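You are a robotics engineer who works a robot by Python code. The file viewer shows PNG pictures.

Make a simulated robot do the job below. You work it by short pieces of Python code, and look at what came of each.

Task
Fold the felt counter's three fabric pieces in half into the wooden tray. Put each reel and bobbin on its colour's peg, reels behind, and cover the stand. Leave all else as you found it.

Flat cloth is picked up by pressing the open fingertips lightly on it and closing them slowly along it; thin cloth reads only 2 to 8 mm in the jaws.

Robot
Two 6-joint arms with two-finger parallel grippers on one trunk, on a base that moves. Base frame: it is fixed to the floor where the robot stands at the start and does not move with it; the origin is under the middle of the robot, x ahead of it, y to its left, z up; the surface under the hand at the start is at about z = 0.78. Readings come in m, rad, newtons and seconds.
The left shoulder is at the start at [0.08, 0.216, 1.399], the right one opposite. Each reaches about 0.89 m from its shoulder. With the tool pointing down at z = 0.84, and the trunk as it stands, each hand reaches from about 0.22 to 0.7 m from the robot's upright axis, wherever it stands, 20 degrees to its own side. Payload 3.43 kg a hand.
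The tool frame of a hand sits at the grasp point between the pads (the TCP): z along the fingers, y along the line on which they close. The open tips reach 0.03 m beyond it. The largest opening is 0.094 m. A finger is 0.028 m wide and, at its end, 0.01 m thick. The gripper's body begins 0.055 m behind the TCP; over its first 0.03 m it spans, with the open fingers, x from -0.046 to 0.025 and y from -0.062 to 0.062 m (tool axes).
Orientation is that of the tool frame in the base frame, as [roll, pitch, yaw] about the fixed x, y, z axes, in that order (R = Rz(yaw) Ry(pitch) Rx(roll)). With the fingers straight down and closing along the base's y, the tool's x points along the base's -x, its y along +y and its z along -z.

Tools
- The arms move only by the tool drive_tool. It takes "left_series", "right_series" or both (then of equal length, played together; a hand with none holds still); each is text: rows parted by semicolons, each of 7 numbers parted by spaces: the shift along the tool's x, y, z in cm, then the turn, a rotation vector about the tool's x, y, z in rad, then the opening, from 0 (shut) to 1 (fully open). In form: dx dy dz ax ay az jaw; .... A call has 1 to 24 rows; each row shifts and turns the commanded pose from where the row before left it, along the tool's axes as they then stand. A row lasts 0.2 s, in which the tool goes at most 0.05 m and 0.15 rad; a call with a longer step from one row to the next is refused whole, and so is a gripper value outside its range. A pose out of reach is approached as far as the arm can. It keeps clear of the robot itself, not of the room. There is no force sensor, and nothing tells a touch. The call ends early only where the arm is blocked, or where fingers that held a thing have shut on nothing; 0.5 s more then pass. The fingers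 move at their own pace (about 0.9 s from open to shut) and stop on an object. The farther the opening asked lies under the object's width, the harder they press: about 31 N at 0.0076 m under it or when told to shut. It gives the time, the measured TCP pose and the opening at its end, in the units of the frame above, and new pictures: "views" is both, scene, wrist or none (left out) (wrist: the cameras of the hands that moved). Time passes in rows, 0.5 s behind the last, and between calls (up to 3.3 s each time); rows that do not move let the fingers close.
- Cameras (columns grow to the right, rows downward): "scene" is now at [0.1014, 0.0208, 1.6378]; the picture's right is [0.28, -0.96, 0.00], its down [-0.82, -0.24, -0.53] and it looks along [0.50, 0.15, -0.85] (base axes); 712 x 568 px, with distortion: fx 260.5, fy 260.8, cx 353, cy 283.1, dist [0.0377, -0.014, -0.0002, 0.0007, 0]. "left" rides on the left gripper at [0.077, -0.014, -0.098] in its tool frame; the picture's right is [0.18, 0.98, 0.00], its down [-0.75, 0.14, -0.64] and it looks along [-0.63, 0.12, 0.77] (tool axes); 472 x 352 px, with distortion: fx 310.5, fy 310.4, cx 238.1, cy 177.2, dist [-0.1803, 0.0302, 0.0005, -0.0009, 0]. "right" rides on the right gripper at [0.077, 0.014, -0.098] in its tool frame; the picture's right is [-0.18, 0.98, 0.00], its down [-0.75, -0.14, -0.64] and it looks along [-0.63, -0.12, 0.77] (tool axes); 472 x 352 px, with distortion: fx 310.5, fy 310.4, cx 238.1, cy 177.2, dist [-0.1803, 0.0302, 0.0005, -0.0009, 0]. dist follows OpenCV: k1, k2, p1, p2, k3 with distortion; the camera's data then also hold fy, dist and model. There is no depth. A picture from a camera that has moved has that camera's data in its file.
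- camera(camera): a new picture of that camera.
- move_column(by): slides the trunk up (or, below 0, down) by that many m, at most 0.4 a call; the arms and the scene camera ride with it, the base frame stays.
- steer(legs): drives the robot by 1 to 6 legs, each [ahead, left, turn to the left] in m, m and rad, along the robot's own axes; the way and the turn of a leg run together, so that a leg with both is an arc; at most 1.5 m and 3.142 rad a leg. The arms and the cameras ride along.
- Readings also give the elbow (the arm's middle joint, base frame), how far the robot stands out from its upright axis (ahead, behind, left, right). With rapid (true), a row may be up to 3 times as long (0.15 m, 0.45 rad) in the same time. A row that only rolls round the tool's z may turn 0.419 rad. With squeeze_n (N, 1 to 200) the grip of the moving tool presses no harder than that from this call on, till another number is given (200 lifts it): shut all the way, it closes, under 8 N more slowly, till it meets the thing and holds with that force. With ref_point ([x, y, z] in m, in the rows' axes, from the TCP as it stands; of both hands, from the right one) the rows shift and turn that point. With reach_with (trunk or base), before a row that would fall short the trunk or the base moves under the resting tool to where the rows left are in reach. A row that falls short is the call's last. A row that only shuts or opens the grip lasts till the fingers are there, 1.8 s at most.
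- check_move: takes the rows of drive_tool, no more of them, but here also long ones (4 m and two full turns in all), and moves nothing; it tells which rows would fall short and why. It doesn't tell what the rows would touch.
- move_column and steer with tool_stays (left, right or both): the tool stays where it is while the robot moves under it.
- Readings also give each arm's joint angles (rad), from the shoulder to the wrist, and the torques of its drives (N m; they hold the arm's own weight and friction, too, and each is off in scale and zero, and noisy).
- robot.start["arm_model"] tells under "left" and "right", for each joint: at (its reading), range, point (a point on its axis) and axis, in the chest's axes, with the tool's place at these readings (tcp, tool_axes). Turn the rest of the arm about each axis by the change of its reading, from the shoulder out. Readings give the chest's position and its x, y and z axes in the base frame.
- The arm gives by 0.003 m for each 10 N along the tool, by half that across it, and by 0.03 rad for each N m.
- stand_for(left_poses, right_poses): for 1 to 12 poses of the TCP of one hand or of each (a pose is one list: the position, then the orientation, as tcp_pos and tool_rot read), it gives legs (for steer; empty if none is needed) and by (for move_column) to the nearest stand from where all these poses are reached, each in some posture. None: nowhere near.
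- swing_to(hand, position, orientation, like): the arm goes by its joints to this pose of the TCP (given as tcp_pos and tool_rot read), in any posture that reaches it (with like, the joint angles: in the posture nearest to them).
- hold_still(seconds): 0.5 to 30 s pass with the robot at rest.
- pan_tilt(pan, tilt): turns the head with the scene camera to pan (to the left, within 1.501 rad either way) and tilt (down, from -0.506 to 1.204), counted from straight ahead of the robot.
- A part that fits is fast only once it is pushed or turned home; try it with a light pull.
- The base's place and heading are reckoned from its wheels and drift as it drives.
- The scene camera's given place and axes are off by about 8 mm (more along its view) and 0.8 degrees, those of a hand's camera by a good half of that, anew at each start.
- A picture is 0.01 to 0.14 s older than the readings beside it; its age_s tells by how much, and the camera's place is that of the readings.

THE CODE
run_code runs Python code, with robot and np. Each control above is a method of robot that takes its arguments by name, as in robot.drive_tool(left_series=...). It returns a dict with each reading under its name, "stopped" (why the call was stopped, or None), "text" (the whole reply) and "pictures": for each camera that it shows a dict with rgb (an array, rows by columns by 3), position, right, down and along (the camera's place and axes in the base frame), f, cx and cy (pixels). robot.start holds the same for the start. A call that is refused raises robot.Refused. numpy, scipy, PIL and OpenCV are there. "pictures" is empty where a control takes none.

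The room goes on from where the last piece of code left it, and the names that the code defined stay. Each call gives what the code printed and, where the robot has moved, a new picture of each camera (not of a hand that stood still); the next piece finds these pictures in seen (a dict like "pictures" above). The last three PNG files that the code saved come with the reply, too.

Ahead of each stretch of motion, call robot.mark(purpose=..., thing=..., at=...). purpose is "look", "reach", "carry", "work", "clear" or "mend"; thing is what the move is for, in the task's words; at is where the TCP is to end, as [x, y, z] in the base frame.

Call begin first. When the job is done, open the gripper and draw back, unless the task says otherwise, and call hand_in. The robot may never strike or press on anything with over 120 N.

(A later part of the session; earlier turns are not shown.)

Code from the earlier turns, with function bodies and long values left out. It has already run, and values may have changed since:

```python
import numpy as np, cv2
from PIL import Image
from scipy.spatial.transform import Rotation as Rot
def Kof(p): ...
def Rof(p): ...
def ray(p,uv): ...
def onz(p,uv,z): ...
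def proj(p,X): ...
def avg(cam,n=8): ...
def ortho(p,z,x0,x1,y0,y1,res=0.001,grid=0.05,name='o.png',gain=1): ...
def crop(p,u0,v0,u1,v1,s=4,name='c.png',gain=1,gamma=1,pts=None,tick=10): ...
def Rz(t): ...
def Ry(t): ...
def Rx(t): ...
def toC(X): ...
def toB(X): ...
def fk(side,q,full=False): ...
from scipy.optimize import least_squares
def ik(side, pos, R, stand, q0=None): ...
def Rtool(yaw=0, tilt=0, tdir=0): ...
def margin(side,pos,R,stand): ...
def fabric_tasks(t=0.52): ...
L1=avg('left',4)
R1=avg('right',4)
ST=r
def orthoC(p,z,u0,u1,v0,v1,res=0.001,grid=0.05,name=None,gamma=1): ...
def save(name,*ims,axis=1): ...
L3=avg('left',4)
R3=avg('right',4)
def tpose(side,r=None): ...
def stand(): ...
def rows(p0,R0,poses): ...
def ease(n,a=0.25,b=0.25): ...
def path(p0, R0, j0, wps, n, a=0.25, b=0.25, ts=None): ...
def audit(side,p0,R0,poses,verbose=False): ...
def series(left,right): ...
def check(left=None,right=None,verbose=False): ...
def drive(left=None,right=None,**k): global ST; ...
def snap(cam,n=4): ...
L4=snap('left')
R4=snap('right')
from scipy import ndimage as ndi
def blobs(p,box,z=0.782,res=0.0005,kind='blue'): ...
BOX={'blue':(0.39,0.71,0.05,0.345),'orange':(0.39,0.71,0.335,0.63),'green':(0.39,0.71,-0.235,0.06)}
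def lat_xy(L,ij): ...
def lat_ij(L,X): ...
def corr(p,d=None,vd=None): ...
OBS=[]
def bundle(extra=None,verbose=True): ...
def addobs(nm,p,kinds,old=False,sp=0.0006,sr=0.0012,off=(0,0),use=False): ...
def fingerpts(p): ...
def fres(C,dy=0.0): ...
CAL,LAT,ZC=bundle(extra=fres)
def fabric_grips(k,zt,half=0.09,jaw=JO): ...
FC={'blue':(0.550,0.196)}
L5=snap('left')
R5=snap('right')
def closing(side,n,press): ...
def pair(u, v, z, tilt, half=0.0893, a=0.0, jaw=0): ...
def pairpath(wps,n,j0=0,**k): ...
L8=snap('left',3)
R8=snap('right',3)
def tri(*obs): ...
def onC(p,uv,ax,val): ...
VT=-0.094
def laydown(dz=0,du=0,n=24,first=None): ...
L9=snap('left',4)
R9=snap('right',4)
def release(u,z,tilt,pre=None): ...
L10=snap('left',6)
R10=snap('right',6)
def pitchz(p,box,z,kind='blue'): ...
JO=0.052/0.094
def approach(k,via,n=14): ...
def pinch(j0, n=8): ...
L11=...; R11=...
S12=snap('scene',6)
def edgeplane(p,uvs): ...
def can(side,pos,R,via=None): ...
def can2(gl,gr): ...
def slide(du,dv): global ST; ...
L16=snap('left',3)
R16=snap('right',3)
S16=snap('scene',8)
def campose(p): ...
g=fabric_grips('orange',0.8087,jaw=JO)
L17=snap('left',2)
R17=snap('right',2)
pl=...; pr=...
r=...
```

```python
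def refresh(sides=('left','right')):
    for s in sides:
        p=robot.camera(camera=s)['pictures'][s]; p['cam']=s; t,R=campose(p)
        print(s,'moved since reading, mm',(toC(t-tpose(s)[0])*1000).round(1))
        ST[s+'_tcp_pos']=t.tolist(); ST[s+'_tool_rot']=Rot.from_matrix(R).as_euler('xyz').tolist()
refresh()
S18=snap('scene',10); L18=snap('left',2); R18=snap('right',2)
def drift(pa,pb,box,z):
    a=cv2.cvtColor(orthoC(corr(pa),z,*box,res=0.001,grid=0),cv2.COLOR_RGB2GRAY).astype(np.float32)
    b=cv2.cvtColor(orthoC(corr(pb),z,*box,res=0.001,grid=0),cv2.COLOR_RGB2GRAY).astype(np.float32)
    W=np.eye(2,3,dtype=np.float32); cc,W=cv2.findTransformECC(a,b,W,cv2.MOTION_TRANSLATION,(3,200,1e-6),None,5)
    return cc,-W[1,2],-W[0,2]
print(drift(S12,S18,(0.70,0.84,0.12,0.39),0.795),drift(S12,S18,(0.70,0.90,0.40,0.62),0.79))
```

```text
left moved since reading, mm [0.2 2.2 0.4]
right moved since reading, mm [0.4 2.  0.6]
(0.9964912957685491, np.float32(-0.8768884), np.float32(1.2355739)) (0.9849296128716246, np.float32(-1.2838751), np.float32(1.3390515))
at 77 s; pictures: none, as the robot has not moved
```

```python
VT=-0.093
pl,pr=pairpath([(0.82,VT,0.957,0.5,0.09),(0.893,VT,0.930,0.5,0.09)],10,a=0.25,b=0.45)
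r=drive(pl,pr)
L19=snap('left',1); R19=snap('right',1)
if r['stopped'] is None:
    pl,pr=pairpath([(0.888,VT,0.918,0.5,0.09),(0.872,VT,0.909,0.5,0.09),(0.847,VT,0.892,0.5,0.09),(0.807,VT,0.856,0.44,0.09),(0.760,VT,0.814,0.35,0.09)],16,a=0.1,b=0.15,ts=[0,0.1,0.22,0.38,0.66,1])
    ql,qr=release(0.760,0.814,0.35)
    r=drive(pl,pr)
    if r['stopped'] is None:
        robot.mark(purpose='clear',thing='orange fabric piece',at=qr[-1][0].tolist())
        r=drive(ql,qr)
L20=snap('left',3); R20=snap('right',3); S20=snap('scene',12)
save('o2.png',orthoC(corr(L20),0.787,0.68,0.96,-0.15,0.12,res=0.0005,gamma=.7),orthoC(corr(R20),0.787,0.68,0.96,-0.3,-0.03,res=0.0005,gamma=.7))
save('c1.png',crop(L20,195,0,385,100,s=7,name=None,gamma=.6,gain=1.1),crop(R20,105,0,295,100,s=7,name=None,gamma=.6,gain=1.1),axis=0)
```

```text
t 79.2 stopped: None chest [0.1287, 0.196, 1.3388]
left C [ 0.8783 -0.0025  0.9564] err mm [-0.3  0.5  0.1] rot err [-0.003  0.     0.005] gap 0.002 tq [0.4, 21.62, 0.35, 6.1, -0.59, 0.28, -0.02]
right C [ 0.8778 -0.1831  0.9569] err mm [-0.8 -0.1  0.6] rot err [ 0.     0.    -0.001] gap 0.002 tq [0.64, 26.32, -0.37, 4.46, 0.22, 0.68, -0.04]
t 82.9 stopped: None chest [0.1289, 0.1959, 1.3388]
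left C [ 0.7499 -0.0029  0.8418] err mm [ 0.2  0.1 -0.4] rot err [ 0.004 -0.003 -0.002] gap 0.002 tq [0.54, 18.04, 0.34, 6.05, -0.38, 0.18, 0.02]
right C [ 0.751  -0.1834  0.8416] err mm [ 1.3 -0.4 -0.6] rot err [-0.    -0.003 -0.   ] gap 0.002 tq [0.5, 20.33, -0.38, 4.37, 0.18, 0.44, -0.05]
t 85.3 stopped: None chest [0.1288, 0.196, 1.3388]
left C [ 0.7306 -0.0033  0.9123] err mm [0.2 0.4 0.5] rot err [ 0.002  0.002 -0.003] gap 0.0468 tq [0.73, 17.9, 0.7, 5.63, -0.42, 0.25, 0.03]
right C [ 0.7297 -0.1817  0.9118] err mm [-0.7  0.6  0. ] rot err [ 0.     0.001 -0.   ] gap 0.0468 tq [0.53, 19.99, -0.39, 4.25, 0.26, 0.43, -0.03]
at 85 s; pictures: scene, right, left, o2.png, c1.png
```

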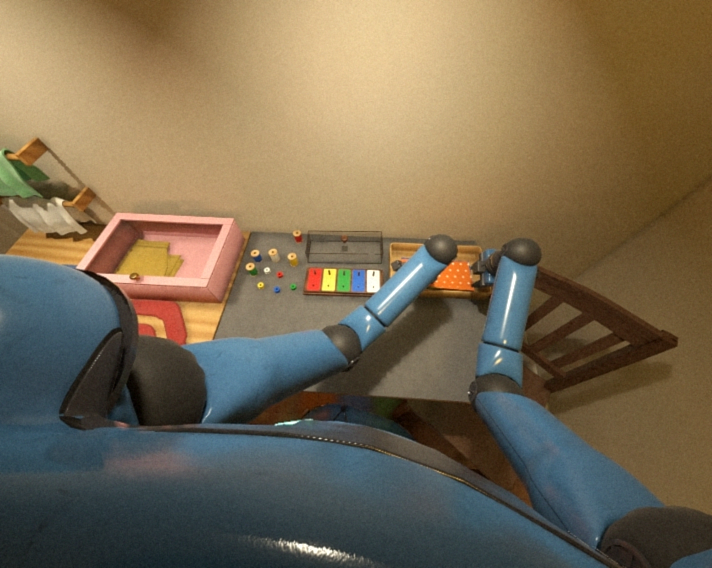

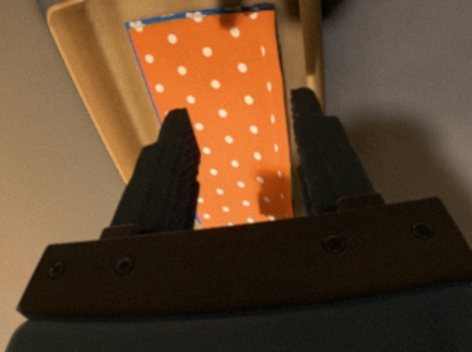

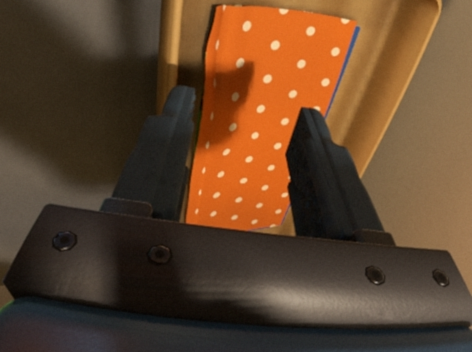

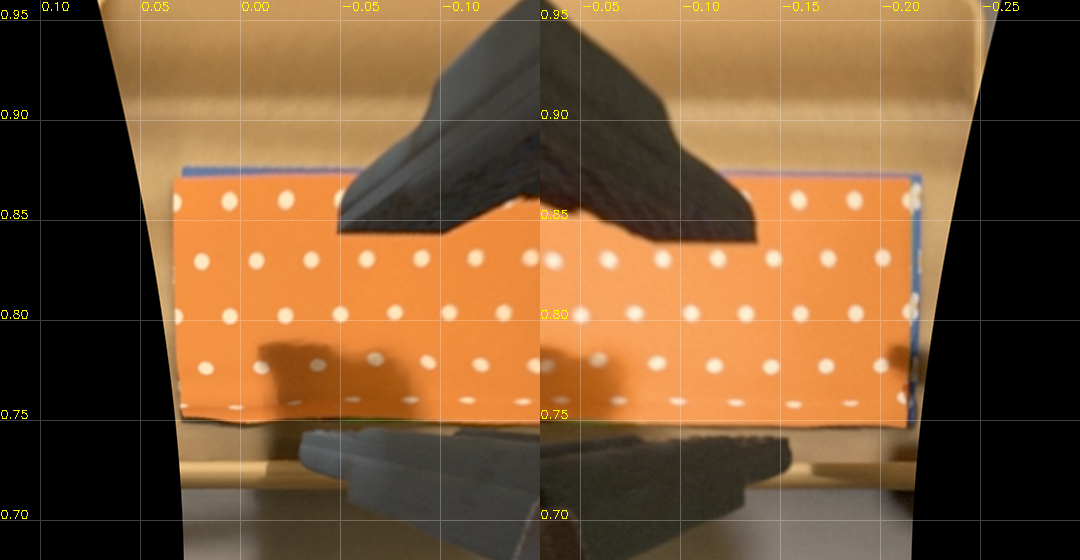

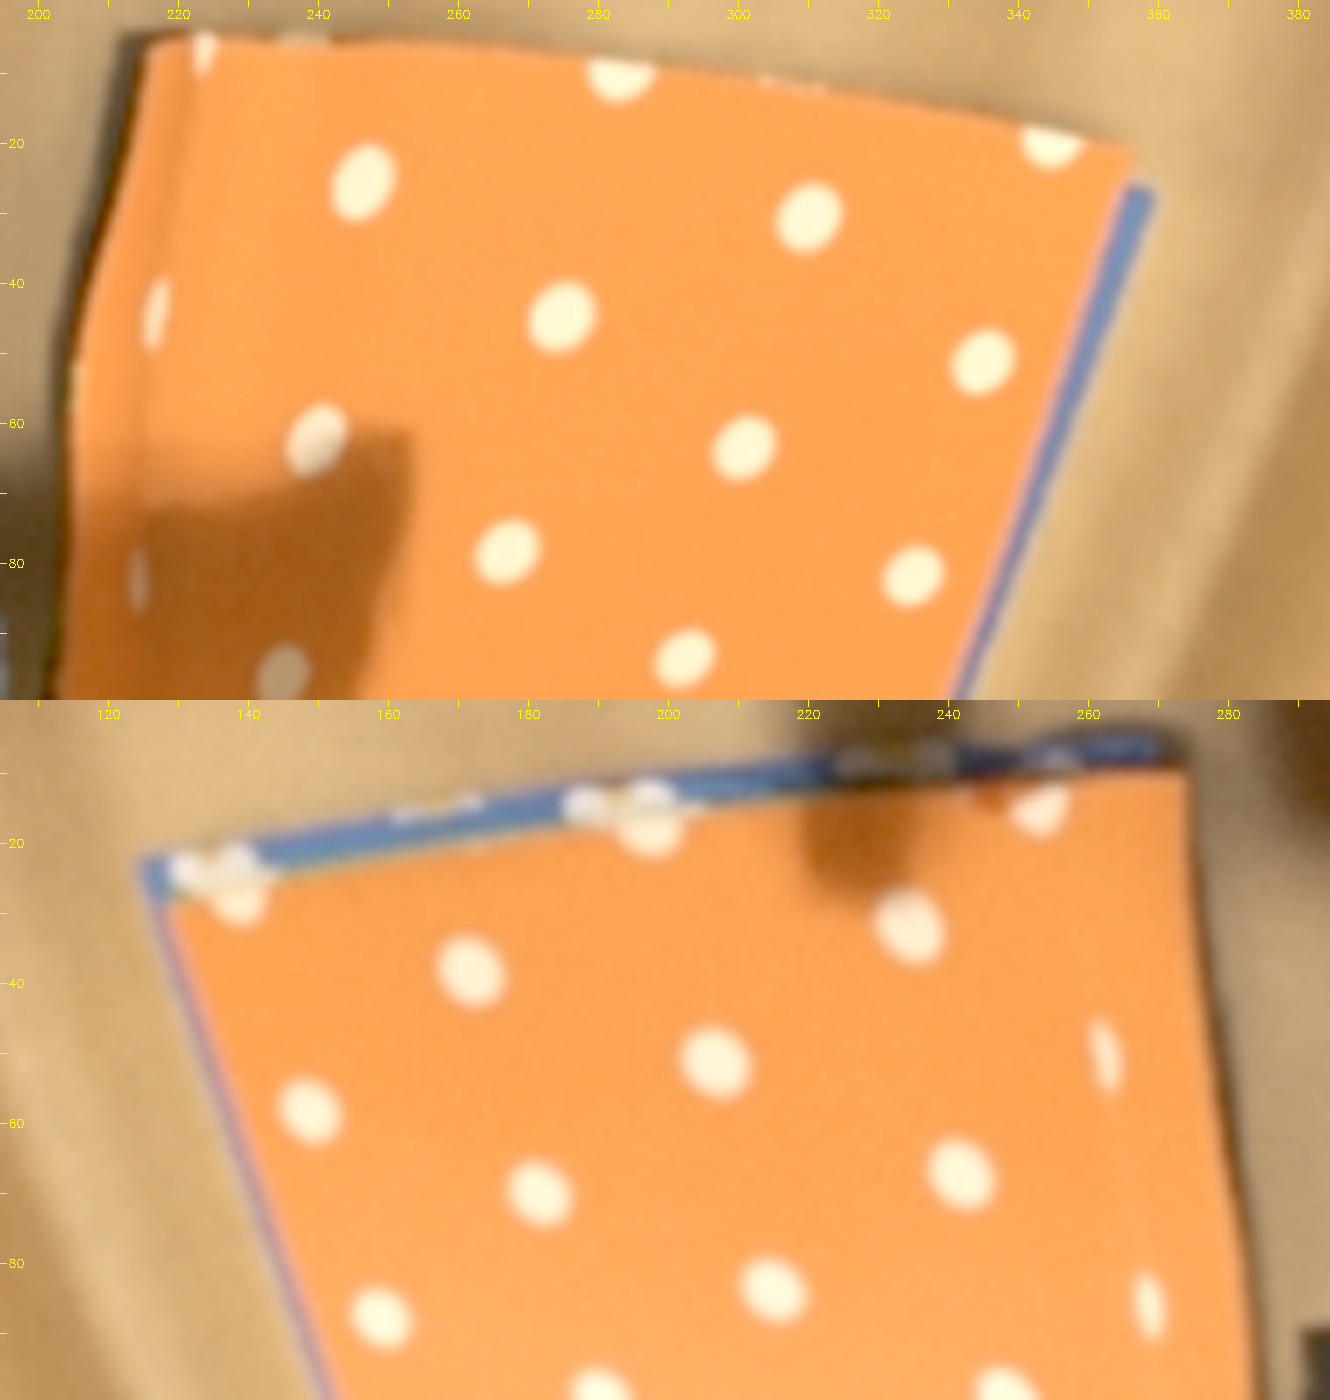

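```python
save('c1.png',crop(L1,130,90,330,240,s=6,name=None,gamma=.7),axis=0)
save('c2.png',crop(R1,230,100,370,220,s=5,name=None,gamma=.7),crop(R3,250,110,390,230,s=5,name=None,gamma=.7))
crop(S20,240,222,392,302,s=10,name='c3.png',tick=5);
```

```text
at 85 s; pictures: c1.png, c2.png, c3.png
```

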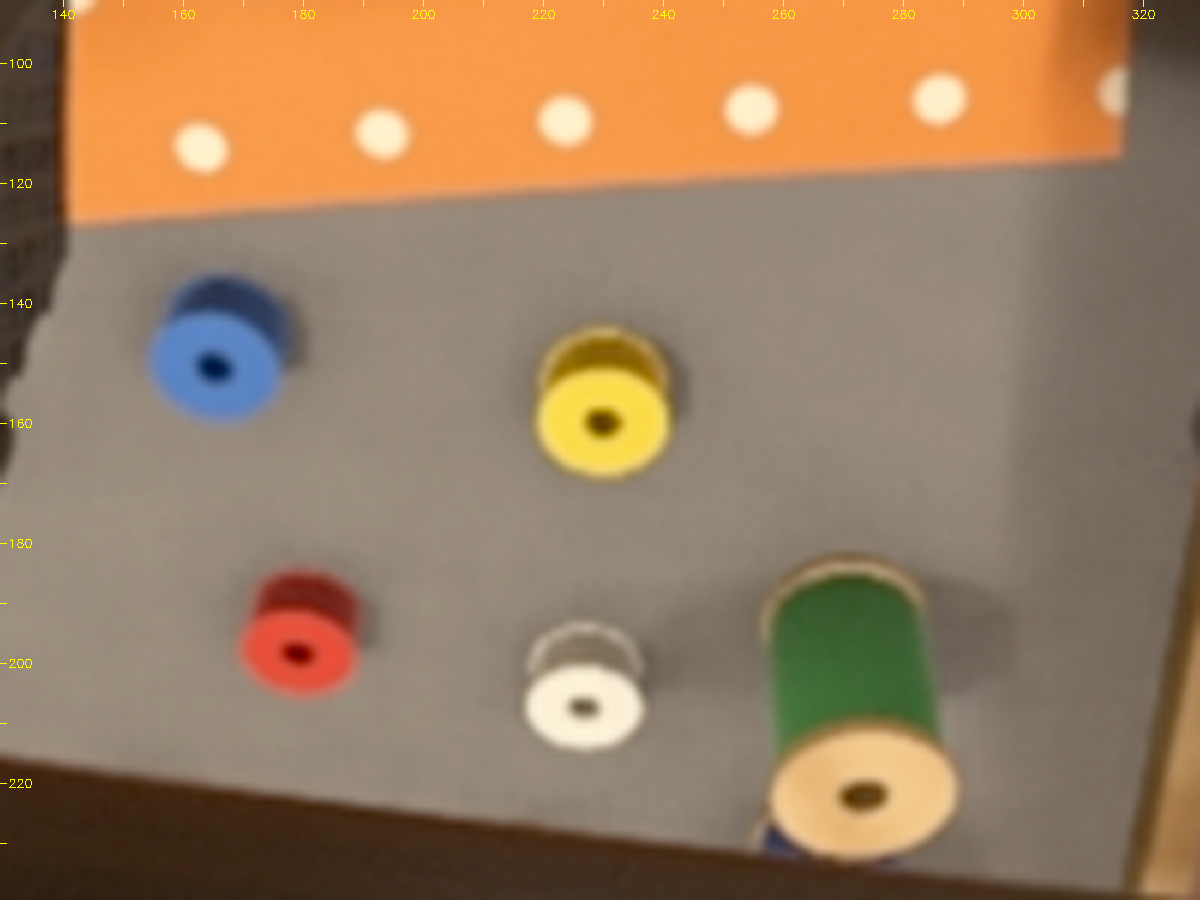

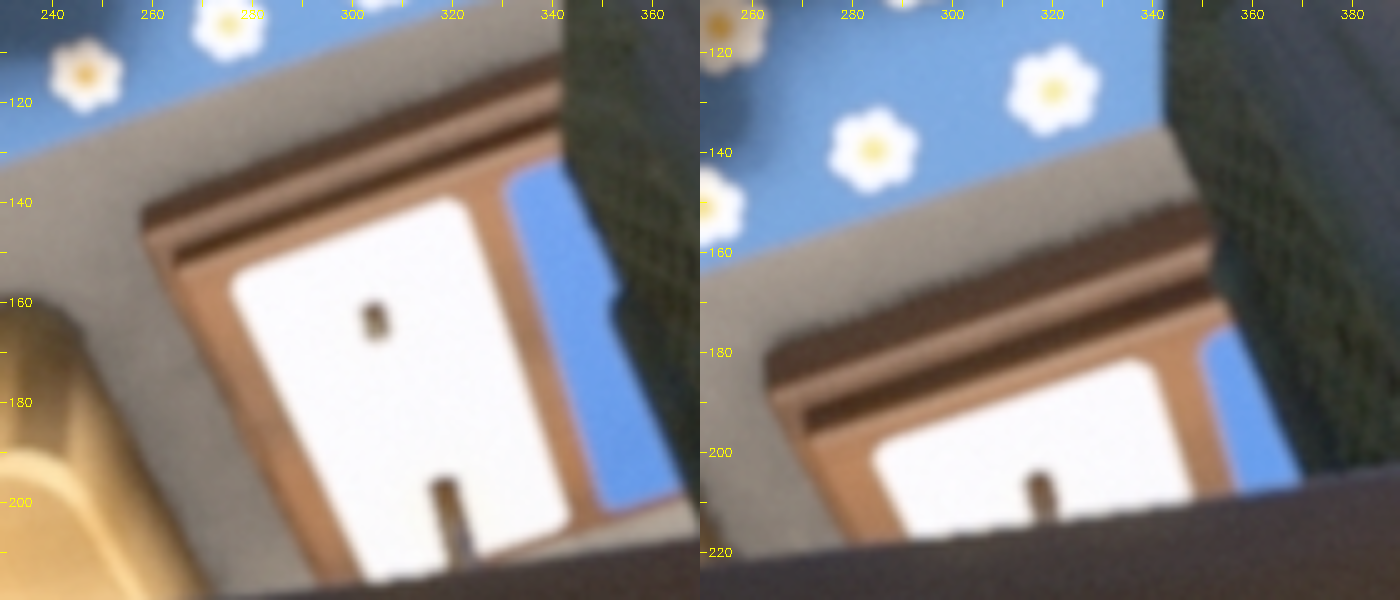

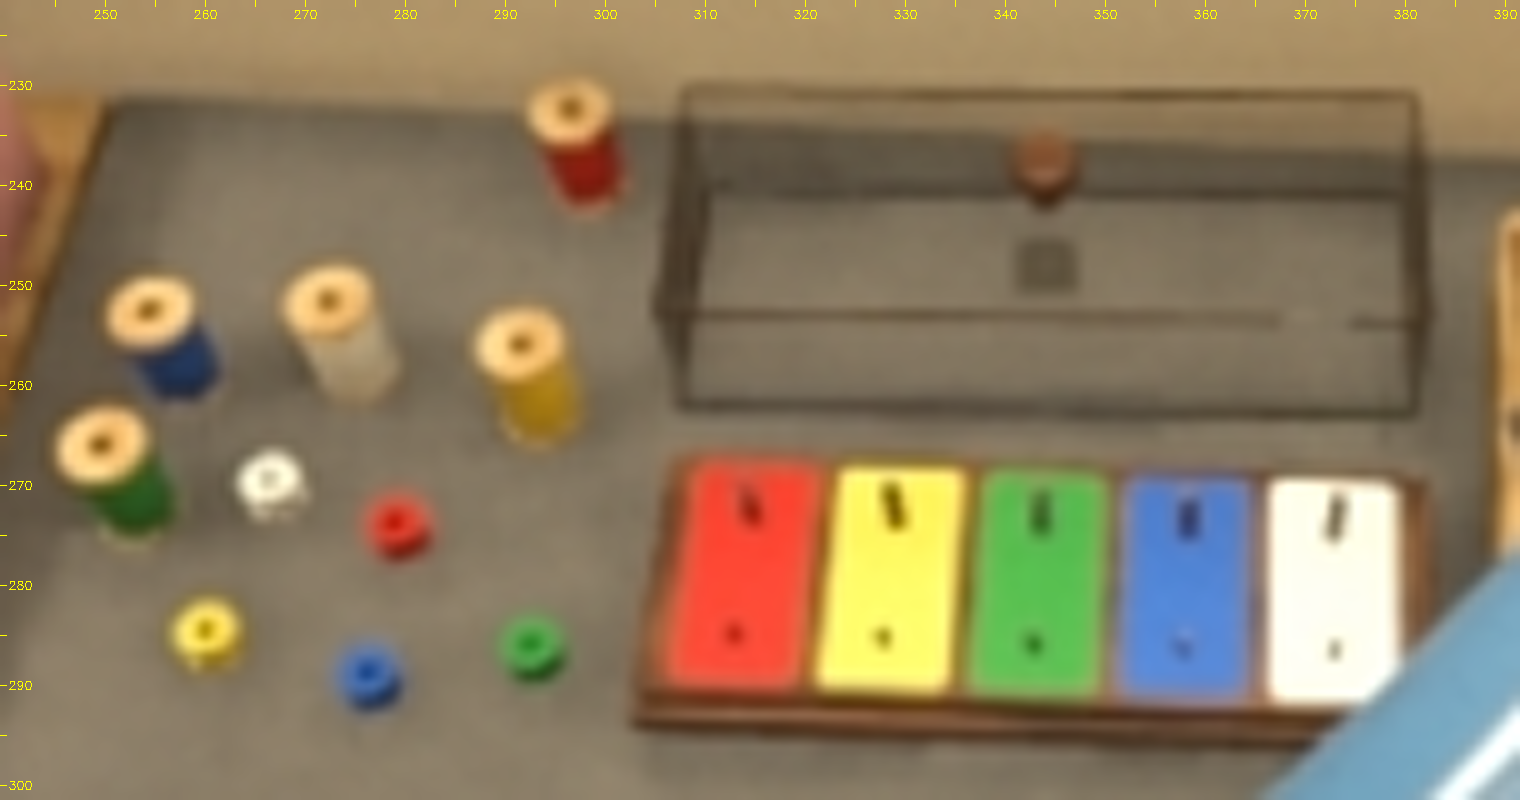

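```python
n0=len(OBS)
for nm,p,k in(('L5',L5,['blue']),('R5',R5,['blue']),('L8',L8,['green']),('R8',R8,['green']),('L9',L9,['green']),('R9',R9,['green']),('L10',L10,['green']),('R10',R10,['green']),('L11',L11,['green']),('R11',R11,['green'])):
    addobs(nm,p,k,use=True)
for nm,p in(('L16',L16),('R16',R16)): addobs(nm,p,['orange'],use=True,sp=0.002)
CALa,LATa,ZCa=bundle()
```

```text
L5 blue 20 of 20 [ 0.5 -1.5]
R5 blue 12 of 12 [-0.7  0.6]
L8 green 29 of 29 [ 2.1 -1.1]
R8 green 24 of 24 [1.6 1.5]
L10 green 13 of 13 [ 1.8 -1.2]
R10 green 11 of 11 [1.3 1.6]
L11 green 17 of 17 [ 0.7 -1.7]
R11 green 17 of 17 [-0.5  1. ]
L16 orange 31 of 31 [0.1 1.1]
R16 orange 21 of 21 [-0.3  3.1]
rms 0.11886961703652481 z 0.7802240321679722 +- 0.0011899980195293762 odo [-0.0012 -0.0036  0.0008]
left [-2.5  2.7  2.5 -3.4 -1.7  2.4] +- [0.4 0.9 0.9 0.9 1.  1. ]
right [-1.2  4.8 -0.4  6.  -5.6 -2.5] +- [0.4 0.8 0.9 1.  1.  1. ]
scene [-2.3 -7.2 -0.5 -6.5 -6.5 -6.3] +- [1.3 1.9 1.2 2.1 1.5 1.2]
blue [ 0.6796  0.2918 -0.0156  0.028   0.0278]
orange [0.6781 0.4713 0.0282 0.028  0.0278]
green [ 0.6823 -0.1812  0.0368  0.028   0.0278]
L0 [-0.1  0.1 -0.1  0.2 -0.3 -0. ]
L1 [-1.1 -1.6 -0.3  0.1  0.6 -0.1]
L10 [-0.1 -0.1  0.  -0.1  0.1 -0.3]
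L11 [-0.   0.1 -0.3  0.1 -0.1  1. ]
L16 [ 0.1 -2.8 -0.1 -0.6  0.2 -0.2]
L3 [ 0.4  0.4 -0.1  0.8 -0.1 -0.4]
L4 [ 0.1 -0.1 -0.2  0.   0.3  0.4]
L5 [-0.4  0.2  1.   1.9  0.7 -0.4]
L8 [-0.  -0.   0.2 -0.3 -0.2 -0.2]
R0 [ 0.1 -0.  -0.2 -0.1 -0.1 -0.1]
R1 [-0.7 -0.8 -0.4  0.2  0.1 -0.2]
R10 [-0.2  0.1 -0.3 -0.1  0.   0.2]
R11 [ 0.4 -0.1  0.4 -0.9 -1.1  0.9]
R16 [-0.5 -2.3 -0.5  0.2 -0.3  0. ]
R3 [ 0.2  0.  -0.4  0.6 -0.1 -0.4]
R4 [ 0.   0.3 -0.   0.6  0.1 -0.9]
R5 [-0.1 -0.3  0.6 -0.4  0.2  1. ]
R8 [-0.  -0.   0.1  0.5  0.2 -0.4]
S0 [-0.  -0.1  0.1 -0.1 -0.1 -0. ]
S3 [ 0.1  0.1 -0.3  0.   0.   0.1]
S4 [-0.1 -0.   0.2  0.1  0.1  0.1]
at 85 s; pictures: none, as the robot has not moved
```

```python
CAL,LAT,ZC=CALa,LATa,ZCa
def intool(p,uv,ax,val):
    q=corr(p); t,R=campose(p); d=ray(q,uv)@R; o=R.T@(q['position']-t); return o+d*((val-o[ax])/d[:,ax])[:,None]
print('finger +y outline L4 (gap 60.8):'); print(intool(L4,[(315.5,110),(330,113),(337,120),(348,145),(362,151),(372,172),(400,230),(322,141)],0,0.014)*1000)
print('finger -y outline L4:'); print(intool(L4,[(178,86),(160,83.5),(153,88),(143,112),(127,113),(118,135),(86,192)],0,0.014)*1000)
print('far corner',intool(L4,[(298.5,156.5)],0,-0.014)*1000)
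S12['cam']='scene'
reelpix={'green':((249.6,265.9),(290.6,267.8),(238.3,234.7)),'blue':((254.5,252.5),(294,254.6),(243.4,224)),'white':((272.4,251.6),(311.8,253.5),(258.8,224.2)),'yellow':((291.5,255.8),(331.5,257.9),(274.8,228.2)),'red':((296.5,232.4),(334,234.3),(281.4,209.5))}
for k,v in reelpix.items(): print(k,tri((S20,v[0]),(S16,v[1])),onC(S20,[v[0]],2,0.83))
print('green reel',tri((L1,(273.3,222)),(S20,reelpix['green'][0])))
bobpix={'yellow':(260.1,284.5),'blue':(276.2,288.7),'green':(292.6,285.8),'red':(278.9,273.7),'white':(266.3,269.4)}
for k,v in bobpix.items(): print(k,onC(S20,[v],2,0.7915))
print(tri((L1,(229.8,159.8)),(L3,(229.5,201.3))),tri((L1,(165.1,150.6)),(L3,(153,190.8))))
print('pegs',onC(S20,[(314.6,273.6),(329.1,273.9),(343.6,274.5),(358.3,274.9),(372.9,275.2)],2,0.796),onC(S20,[(312.9,284.8),(327.8,285.2),(342.8,285.9),(357.9,286.4),(372.9,286.5)],2,0.80))
print('knob',tri((S20,(344,237)),(S16,(384,239.3))))
print('cover top',tri((S20,(305.3,252.7)),(S16,(346,254.8))),tri((S20,(382.3,253.7)),(S16,(423,256.2))),tri((S20,(308,230.5)),(S16,(346.3,232.2))),tri((S20,(380.8,231.2)),(S16,(419.8,232.7))))
print('cover bot',onC(S20,[(307.5,262),(381,262.8),(379.5,241.2),(310,240.7)],2,0.78))
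print('pink',tri((S20,(238,218)),(S16,(275,220.5))))
```

```text
finger +y outline L4 (gap 60.8):
[[ 14.      30.4695  28.671 ]
 [ 14.      37.6326  28.5344]
 [ 14.      39.576   22.7486]
 [ 14.      38.8946   2.6463]
 [ 14.      44.2961   0.0345]
 [ 14.      43.9176 -13.1955]
 [ 14.      43.8761 -40.7068]
 [ 14.      27.5578   2.1122]]
finger -y outline L4:
[[ 14.     -32.1497  28.9014]
 [ 14.     -40.0364  28.7485]
 [ 14.     -41.901   23.3554]
 [ 14.     -40.938    2.4527]
 [ 14.     -46.2628   0.1827]
 [ 14.     -45.1062 -14.2513]
 [ 14.     -45.4972 -41.4639]]
far corner [[-14.      31.1904  30.2318]]
green (array([0.781 , 0.5734, 0.8206]), [0.7, 0.7]) [0.7739 0.5683 0.83  ]
blue (array([0.843 , 0.5732, 0.8173]), [0.1, 0.1]) [0.8333 0.5665 0.83  ]
white (array([0.8516, 0.5087, 0.8174]), [0.4, 0.4]) [0.8415 0.503  0.83  ]
yellow (array([0.8342, 0.4337, 0.8206]), [0.1, 0.1]) [0.8271 0.4304 0.83  ]
red (array([0.9512, 0.4367, 0.8163]), [0.1, 0.1]) [0.9388 0.4319 0.83  ]
green reel (array([0.7771, 0.5709, 0.8262]), [0.7, 0.7])
yellow [0.7233 0.5305 0.7915]
blue [0.7098 0.4704 0.7915]
green [0.7251 0.4154 0.7915]
red [0.7725 0.4742 0.7915]
white [0.7882 0.5239 0.7915]
(array([0.7306, 0.5298, 0.7854]), [0.7, 0.7]) (array([0.716 , 0.4673, 0.7856]), [1.2, 1.2])
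pegs [[0.7781 0.3443 0.796 ]
 [0.78   0.2919 0.796 ]
 [0.7807 0.2394 0.796 ]
 [0.7822 0.1864 0.796 ]
 [0.7841 0.134  0.796 ]] [[0.7285 0.3428 0.8   ]
 [0.7301 0.2906 0.8   ]
 [0.7305 0.238  0.8   ]
 [0.7318 0.1852 0.8   ]
 [0.7346 0.1331 0.8   ]]
knob (array([0.9086, 0.2466, 0.8507]), [0.5, 0.5])
cover top (array([0.8378, 0.3807, 0.8385]), [0.2, 0.2]) (array([0.8597, 0.1035, 0.8253]), [0.6, 0.6]) (array([0.9472, 0.3881, 0.8352]), [0.5, 0.5]) (array([0.9602, 0.1107, 0.836 ]), [0.7, 0.7])
cover bot [[0.839  0.3819 0.78  ]
 [0.8524 0.104  0.78  ]
 [0.9578 0.1109 0.78  ]
 [0.9434 0.3879 0.78  ]]
pink (array([0.9935, 0.6722, 0.8332]), [1.1, 1.1])
at 85 s; pictures: none, as the robot has not moved
```

```python
def P(u,v,z,jaw,yaw=0,tilt=0,tdir=0): return (toB([u,v,z]),Rtool(yaw,tilt,tdir),jaw)
JR=0.046/0.094
pl=path(*tpose('left'),0.5,[P(0.755,0.12,0.925,JR,-0.8,0.15),P(0.772,0.25,0.92,JR)],16)
pr=path(*tpose('right'),0.5,[P(0.64,-0.18,0.915,0.6,0.8,0.17),P(0.56,-0.17,0.90,0.75)],16)
check(pl,pr)
robot.mark(purpose='reach',thing='white reel',at=toB([0.843,0.504,0.84]).tolist())
r=drive(pl,pr)
L21=snap('left',8); S21=snap('scene',8)
crop(L21,0,0,472,250,s=3,name='c1.png',gamma=.7,tick=20)
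orthoC(corr(L21),0.796,0.68,0.98,0.06,0.44,res=0.0003,name='o1.png',gamma=.7);
```

```text
left rows 16 step 0.020 turn 0.123 D 0.572 j6 -1.987 j7 0.82 elbow z 1.030
right rows 16 step 0.014 turn 0.122 D 0.538 j6 -2.066 j7 1.78 elbow z 0.987
right hand would fall short: row 13, 14, 16 (row 13: joint 5 at its end (1 is at the shoulder); short by 0.007 m and 0.07 rad; the last pose is in reach with the trunk moved by 0.05 m; with reach_with the robot looks for a place from which the rows are in reach)
t 88.6 stopped: None chest [0.1288, 0.1957, 1.3388]
left C [0.7686 0.2186 0.9217] err mm [ -3.4 -31.4   1.7] rot err [ 0.01  -0.036 -0.191] gap 0.0468 tq [-0.02, 16.7, 0.39, 5.24, -0.17, -0.02, -0.02]
right C [ 0.5848 -0.1747  0.9051] err mm [24.8 -4.7  5.1] rot err [-0.023 -0.054  0.246] gap 0.0679 tq [0.17, 14.53, -0.2, 3.58, 0.17, 0.03, -0.07]
at 89 s; pictures: scene, right, left, c1.png, o1.png
```

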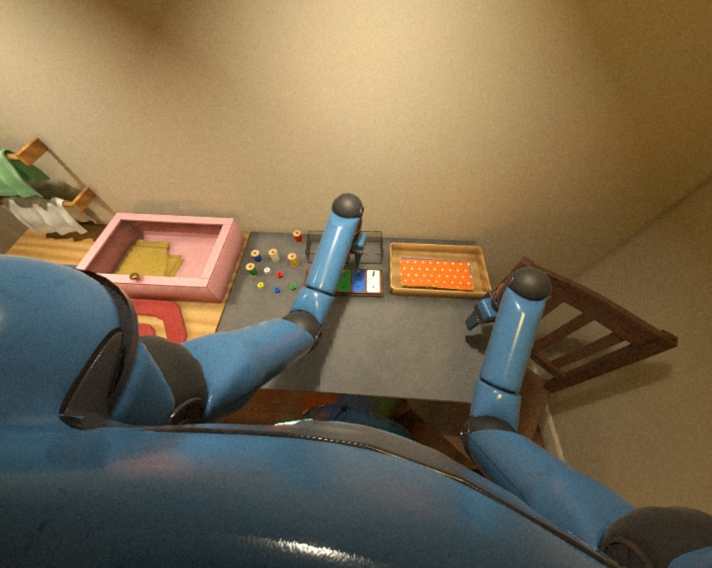

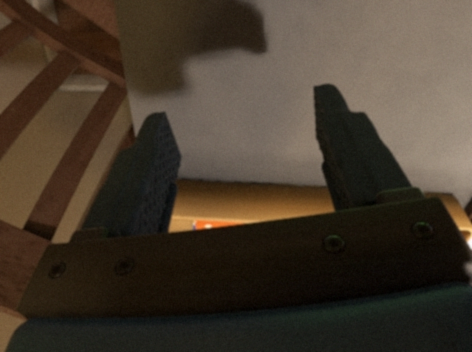

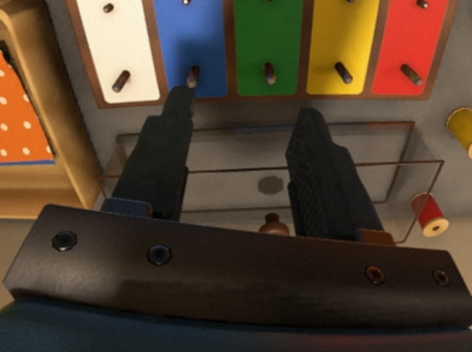

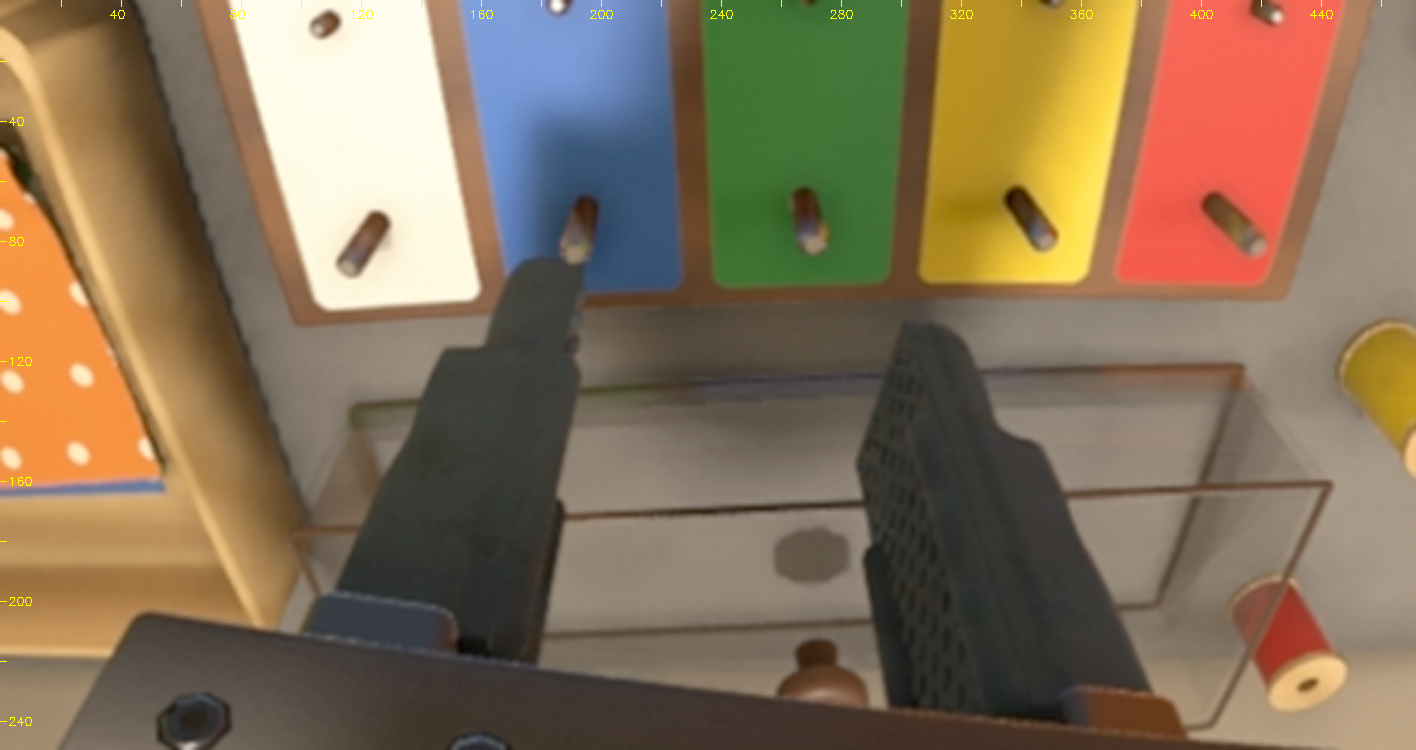

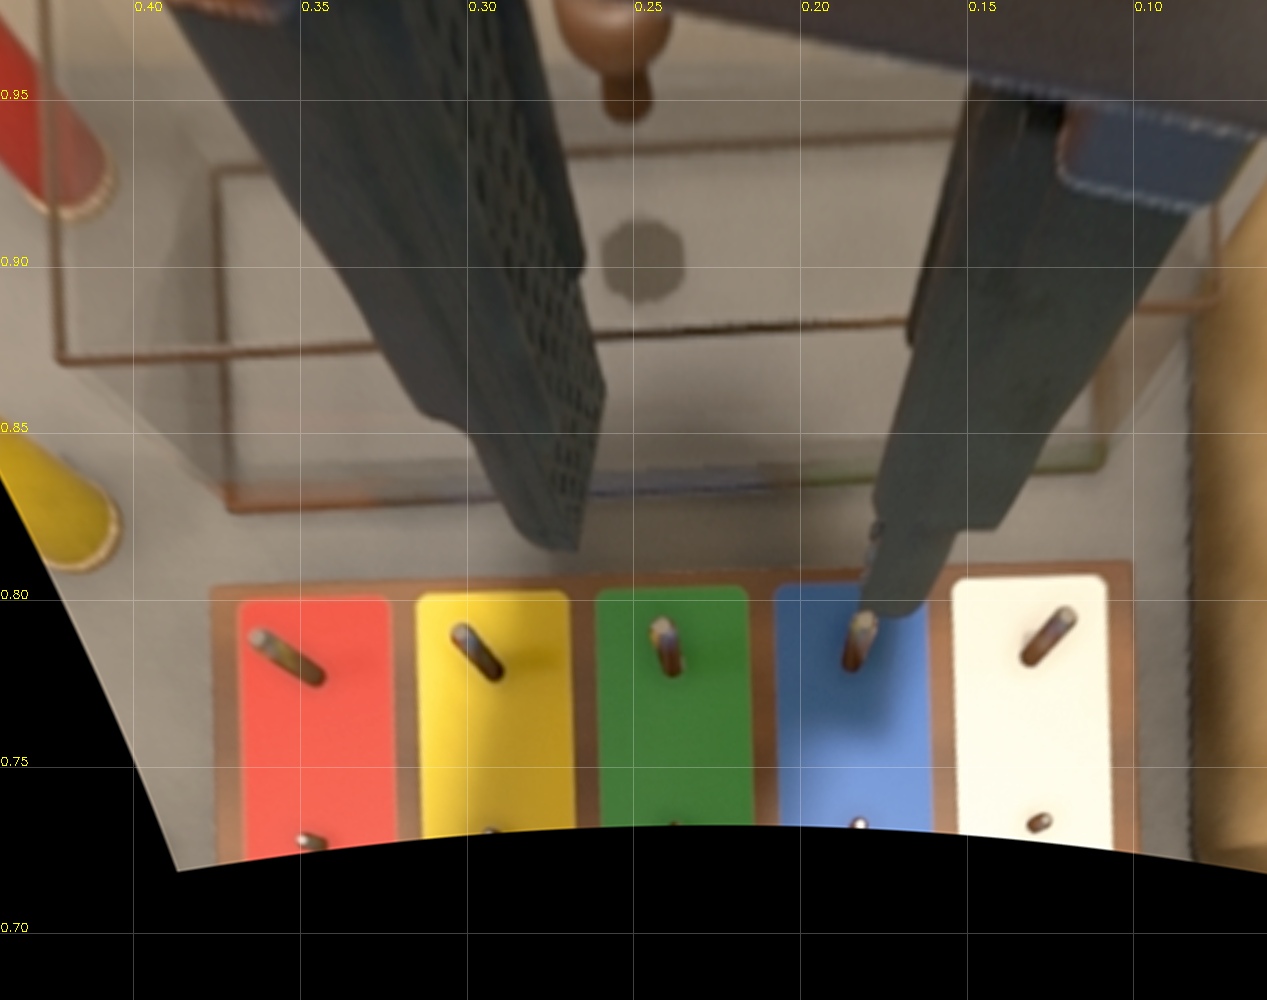

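```python
def lpath(wps,n,j0=None,**k):
    return path(*tpose('left'),JAW if j0 is None else j0,wps,n,**k)
def ldrive(pl,chk=True,**k):
    global JAW
    if chk:
        audit('left',*tpose('left'),pl); t=robot.check_move(**series(pl,None))['text']
        if 'every row' not in t: print(t); raise RuntimeError('not in reach')
    r=drive(pl,None,**k); JAW=pl[-1][2]; return r
JAW=JR
r=ldrive(lpath([P(0.80,0.40,0.91,JR),P(0.843,0.505,0.878,JR)],12))
L22=snap('left',8)
crop(L22,0,0,472,250,s=3,name='c1.png',gamma=.7,tick=20);
```

```text
left rows 12 step 0.031 turn 0.032 D 0.629 j6 -1.978 j7 0.25 elbow z 1.026
t 91.8 stopped: None chest [0.1289, 0.1961, 1.3388]
left C [0.8423 0.5055 0.8782] err mm [-0.7  0.5  0.2] rot err [-0.002 -0.002 -0.002] gap 0.0468 tq [0.34, 19.22, 0.37, 5.86, -0.06, -0.07, 0.08]
at 92 s; pictures: scene, left, c1.png
```

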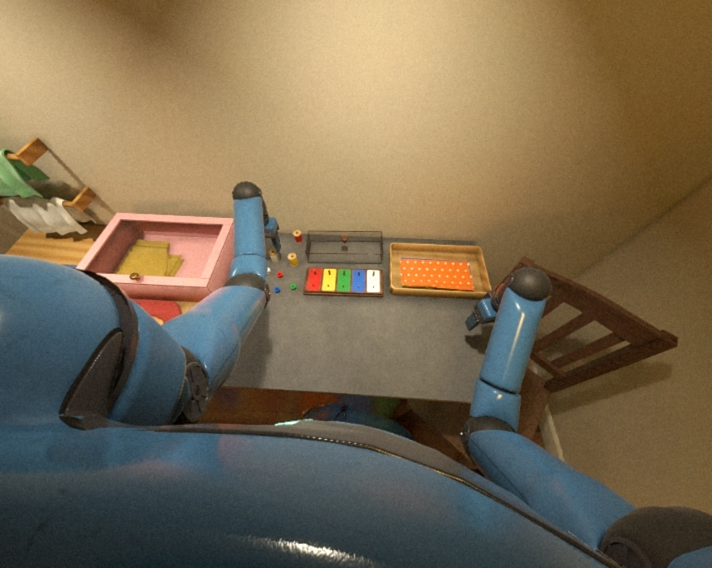

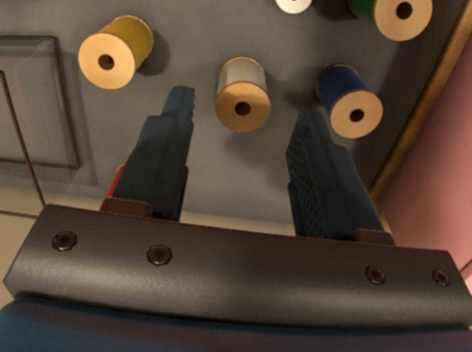

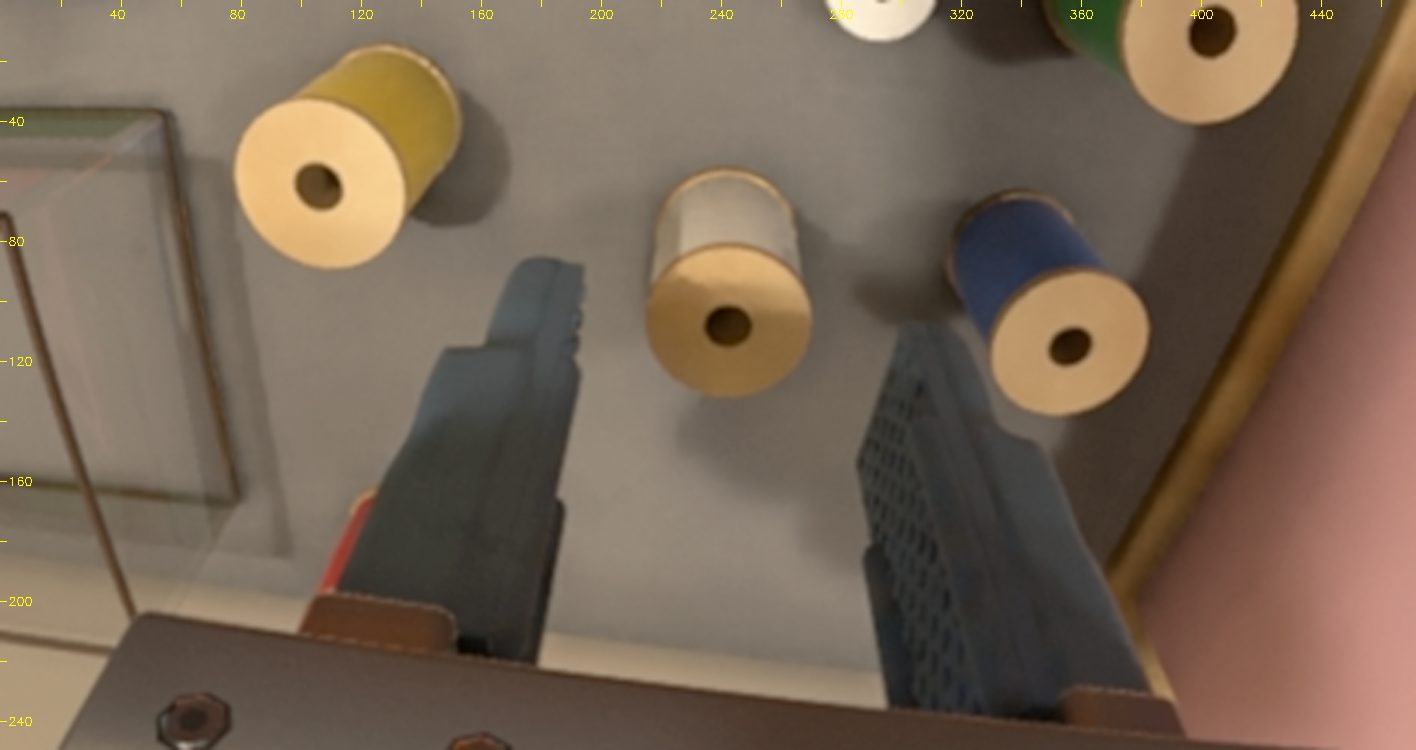

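```python
ZT=0.7795
def circ(c,r,a0=0,a1=360,n=48,R=np.eye(3)):
    a=np.radians(np.linspace(a0,a1,n,endpoint=(a1-a0<360))); return np.array(c)+(np.c_[r*np.cos(a),r*np.sin(a),0*a])@R.T
def seg(a,b,n=12): return np.array(a)+np.linspace(0,1,n)[:,None]*(np.array(b)-np.array(a))
def findedges(im,uv,w):
    t=np.gradient(uv,axis=0); t/=np.linalg.norm(t,axis=1)[:,None]+1e-12; nr=np.c_[t[:,1],-t[:,0]]
    s=np.arange(-w-1,w+1.01,0.25); out=np.zeros_like(uv); G=np.zeros(len(uv))
    prof=0
    for k in(-0.7,0,0.7):
        X=(uv+k*t)[:,None,:]+s[None,:,None]*nr[:,None,:]
        prof=prof+cv2.remap(im,X[...,0].astype(np.float32),X[...,1].astype(np.float32),cv2.INTER_CUBIC,borderMode=cv2.BORDER_REPLICATE)/3
    g=np.linalg.norm(ndi.gaussian_filter1d(prof,2.0,axis=1,order=1),axis=2)*4
    gw=g*np.exp(-0.5*(s/(1.2*w))**2)
    i=np.argmax(gw[:,4:-4],axis=1)+4; r=np.arange(len(uv))
    for _ in range(3): i=np.clip(i+(g[r,i+1]>g[r,i]).astype(int)-(g[r,i-1]>g[r,i]).astype(int),2,len(s)-3)
    a,b,c=g[r,i-1],g[r,i],g[r,i+1]; d=np.clip(0.5*(a-c)/(a-2*b+c-1e-9),-1,1)
    off=s[i]+d*0.25; ok=(abs(off)<w)&(uv[:,0]>2)&(uv[:,1]>2)&(uv[:,0]<im.shape[1]-3)&(uv[:,1]<im.shape[0]-3)
    return uv+off[:,None]*nr,nr,b*ok
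def fitmodel(p,model,x0,ws=(5,3,1.5,1.2),gmin=5,prior=None,mask=None,draw=None):
    q=corr(p); im=p['rgb'].astype(np.float32); x=np.array(x0,float)
    for w in ws:
        E=[findedges(im,proj(q,toB(c)),w) for c in model(x)]
        pts=np.concatenate([e[0] for e in E]); nr=np.concatenate([e[1] for e in E]); g=np.concatenate([e[2] for e in E]); ok=g>gmin
        if mask is not None: ok&=mask(pts)
        def f(x):
            r=(((proj(q,toB(np.concatenate(model(x))))-pts)*nr).sum(1))[ok]/0.3
            return r if prior is None else np.r_[r,prior(x)]
        s=least_squares(f,x,loss='cauchy',x_scale=0.001); x=s.x
    info=dict(n=int(ok.sum()),of=len(ok),med=round(float(np.median(abs(s.fun[:ok.sum()]))*0.3),2))
    try: info['sd']=(np.sqrt(np.diag(np.linalg.inv(s.jac.T@s.jac)))*1000).round(2)
    except Exception: pass
    if draw is not None: draw.append((np.concatenate(model(x)),pts[ok]))
    return x,info
def show(p,box,draw,s=5,name='c1.png',gamma=.7,gain=1):
    u0,v0,u1,v1=box; im=crop(p,u0,v0,u1,v1,s=s,name=None,gamma=gamma,gain=gain).copy()
    for X,pts in draw:
        for u,v in proj(corr(p),toB(X)): cv2.circle(im,(int((u-u0+.5)*s),int((v-v0+.5)*s)),1,(255,0,255),-1)
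    if name: Image.fromarray(im).save(name)
    return im
def facing(p,c):
    o=toC(corr(p)['position']); return np.degrees(np.arctan2(o[1]-c[1],o[0]-c[0]))
D=[]
for k,uv in(('white',(242.3,108)),('yellow',(105.8,61.8)),('blue',(356.3,115))):
    c=onC(L22,[uv],2,0.8245); a=facing(L22,c)
    m=lambda x:[circ([x[0],x[1],ZT+x[3]],x[2]),circ([x[0],x[1],ZT+x[3]],x[4],n=20),circ([x[0],x[1],ZT],x[2],a-75,a+75,20)]
    print(k,*fitmodel(L22,m,[c[0],c[1],0.015,0.045,0.004],draw=D))
show(L22,(60,0,440,150),D,s=4);
```

```text
white [0.8478 0.5058 0.0152 0.0424 0.0043] {'n': 87, 'of': 88, 'med': 0.06, 'sd': array([0.09, 0.04, 0.04, 0.2 , 0.04])}
yellow [0.8328 0.4308 0.0154 0.0421 0.0043] {'n': 88, 'of': 88, 'med': 0.05, 'sd': array([0.07, 0.07, 0.04, 0.19, 0.04])}
blue [0.8383 0.5697 0.0152 0.044  0.0042] {'n': 86, 'of': 88, 'med': 0.08, 'sd': array([0.08, 0.09, 0.04, 0.18, 0.05])}
at 92 s; pictures: c1.png
```

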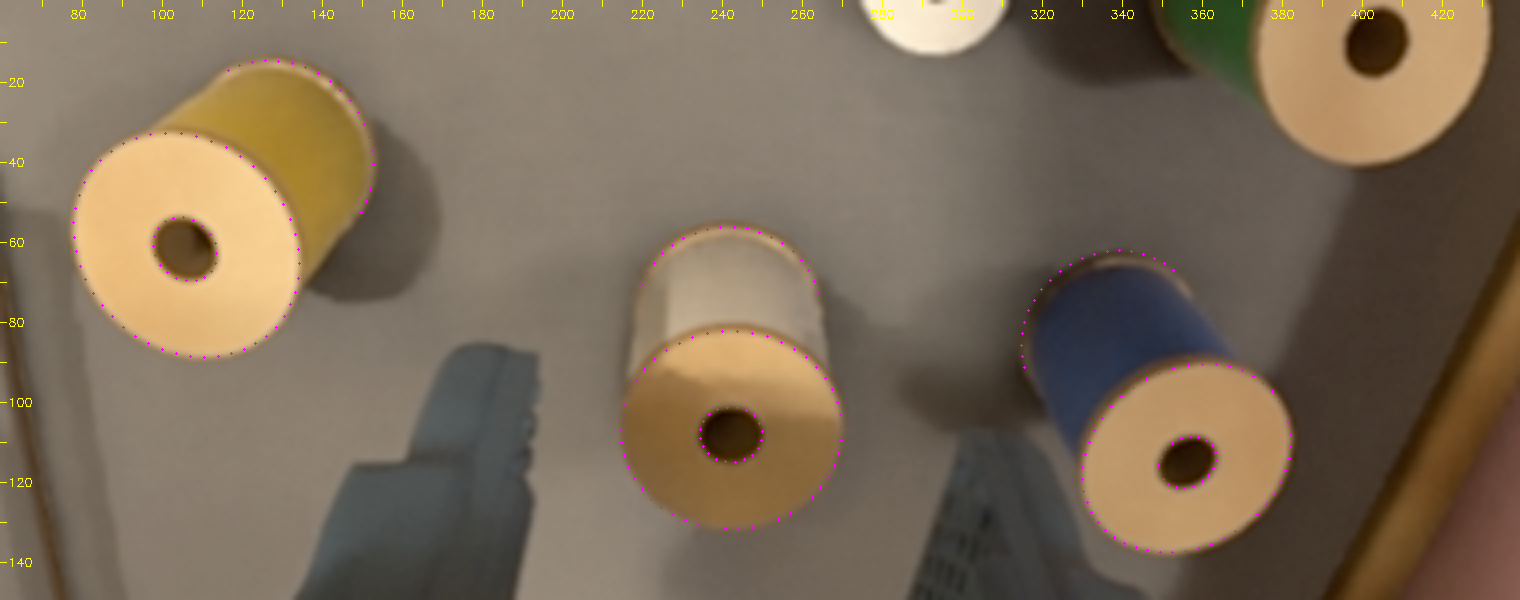

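```python
HR,RR,rR=0.045,0.015,0.0042
def fittop(p,c,z,R,r,arc=(0,360),free=False,draw=None,ws=(5,3,1.5,1.2),**k):
    m=lambda x:[circ([x[0],x[1],x[2]],R,*arc),circ([x[0],x[1],x[2]],r,n=20)]
    return fitmodel(p,m,[c[0],c[1],z],prior=(None if free else lambda x:[(x[2]-z)/1e-5]),draw=draw,ws=ws,**k)
REEL={}
for k,uv in(('white',(242.3,108)),('yellow',(105.8,61.8)),('blue',(356.3,115)),('green',(403.5,10))):
    c=onC(L22,[uv],2,ZT+HR); x,i=fittop(L22,c,ZT+HR,RR,rR); REEL[k]=x[:2]; print(k,x,i,fittop(L22,c,ZT+HR,RR,rR,free=True)[0])
REEL['red']=onC(L21,[(435.3,227.8)],2,ZT+HR)[:2]; print(REEL['red'])
u,v=REEL['white']
robot.mark(purpose='reach',thing='white reel',at=toB([u,v,0.831]).tolist())
pl=lpath([P(u,v,0.86,JR),P(u,v,0.831,JR)],6,a=0.2,b=0.5); pl+=[(pl[-1][0],pl[-1][1],0)]
r=ldrive(pl,squeeze_n=20)
L23=snap('left',6)
crop(L23,130,40,360,240,s=5,name='c1.png',gamma=.6,tick=10);
```

```text
white [0.8465 0.5055 0.8245] {'n': 67, 'of': 68, 'med': 0.08, 'sd': array([0.04, 0.03, 0.01])} [0.8466 0.5055 0.8242]
yellow [0.8316 0.4319 0.8245] {'n': 68, 'of': 68, 'med': 0.12, 'sd': array([0.03, 0.04, 0.01])} [0.8313 0.4322 0.8252]
blue [0.8379 0.5692 0.8245] {'n': 68, 'of': 68, 'med': 0.14, 'sd': array([0.05, 0.05, 0.01])} [0.8374 0.5687 0.8255]
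green [0.7781 0.571  0.8245] {'n': 47, 'of': 68, 'med': 0.12, 'sd': array([0.04, 0.04, 0.01])} [0.7779 0.5705 0.8254]
[0.9432 0.4321]
left rows 7 step 0.011 turn 0.002 D 0.652 j6 -1.679 j7 0.25 elbow z 1.080
t 94.6 stopped: None chest [0.1287, 0.196, 1.3388]
left C [0.8468 0.5047 0.8313] err mm [ 0.3 -0.8  0.3] rot err [0.004 0.004 0.005] gap 0.0289 tq [0.06, 19.65, 0.26, 5.54, 0.05, 0.18, 0.01]
at 95 s; pictures: scene, left, c1.png
```

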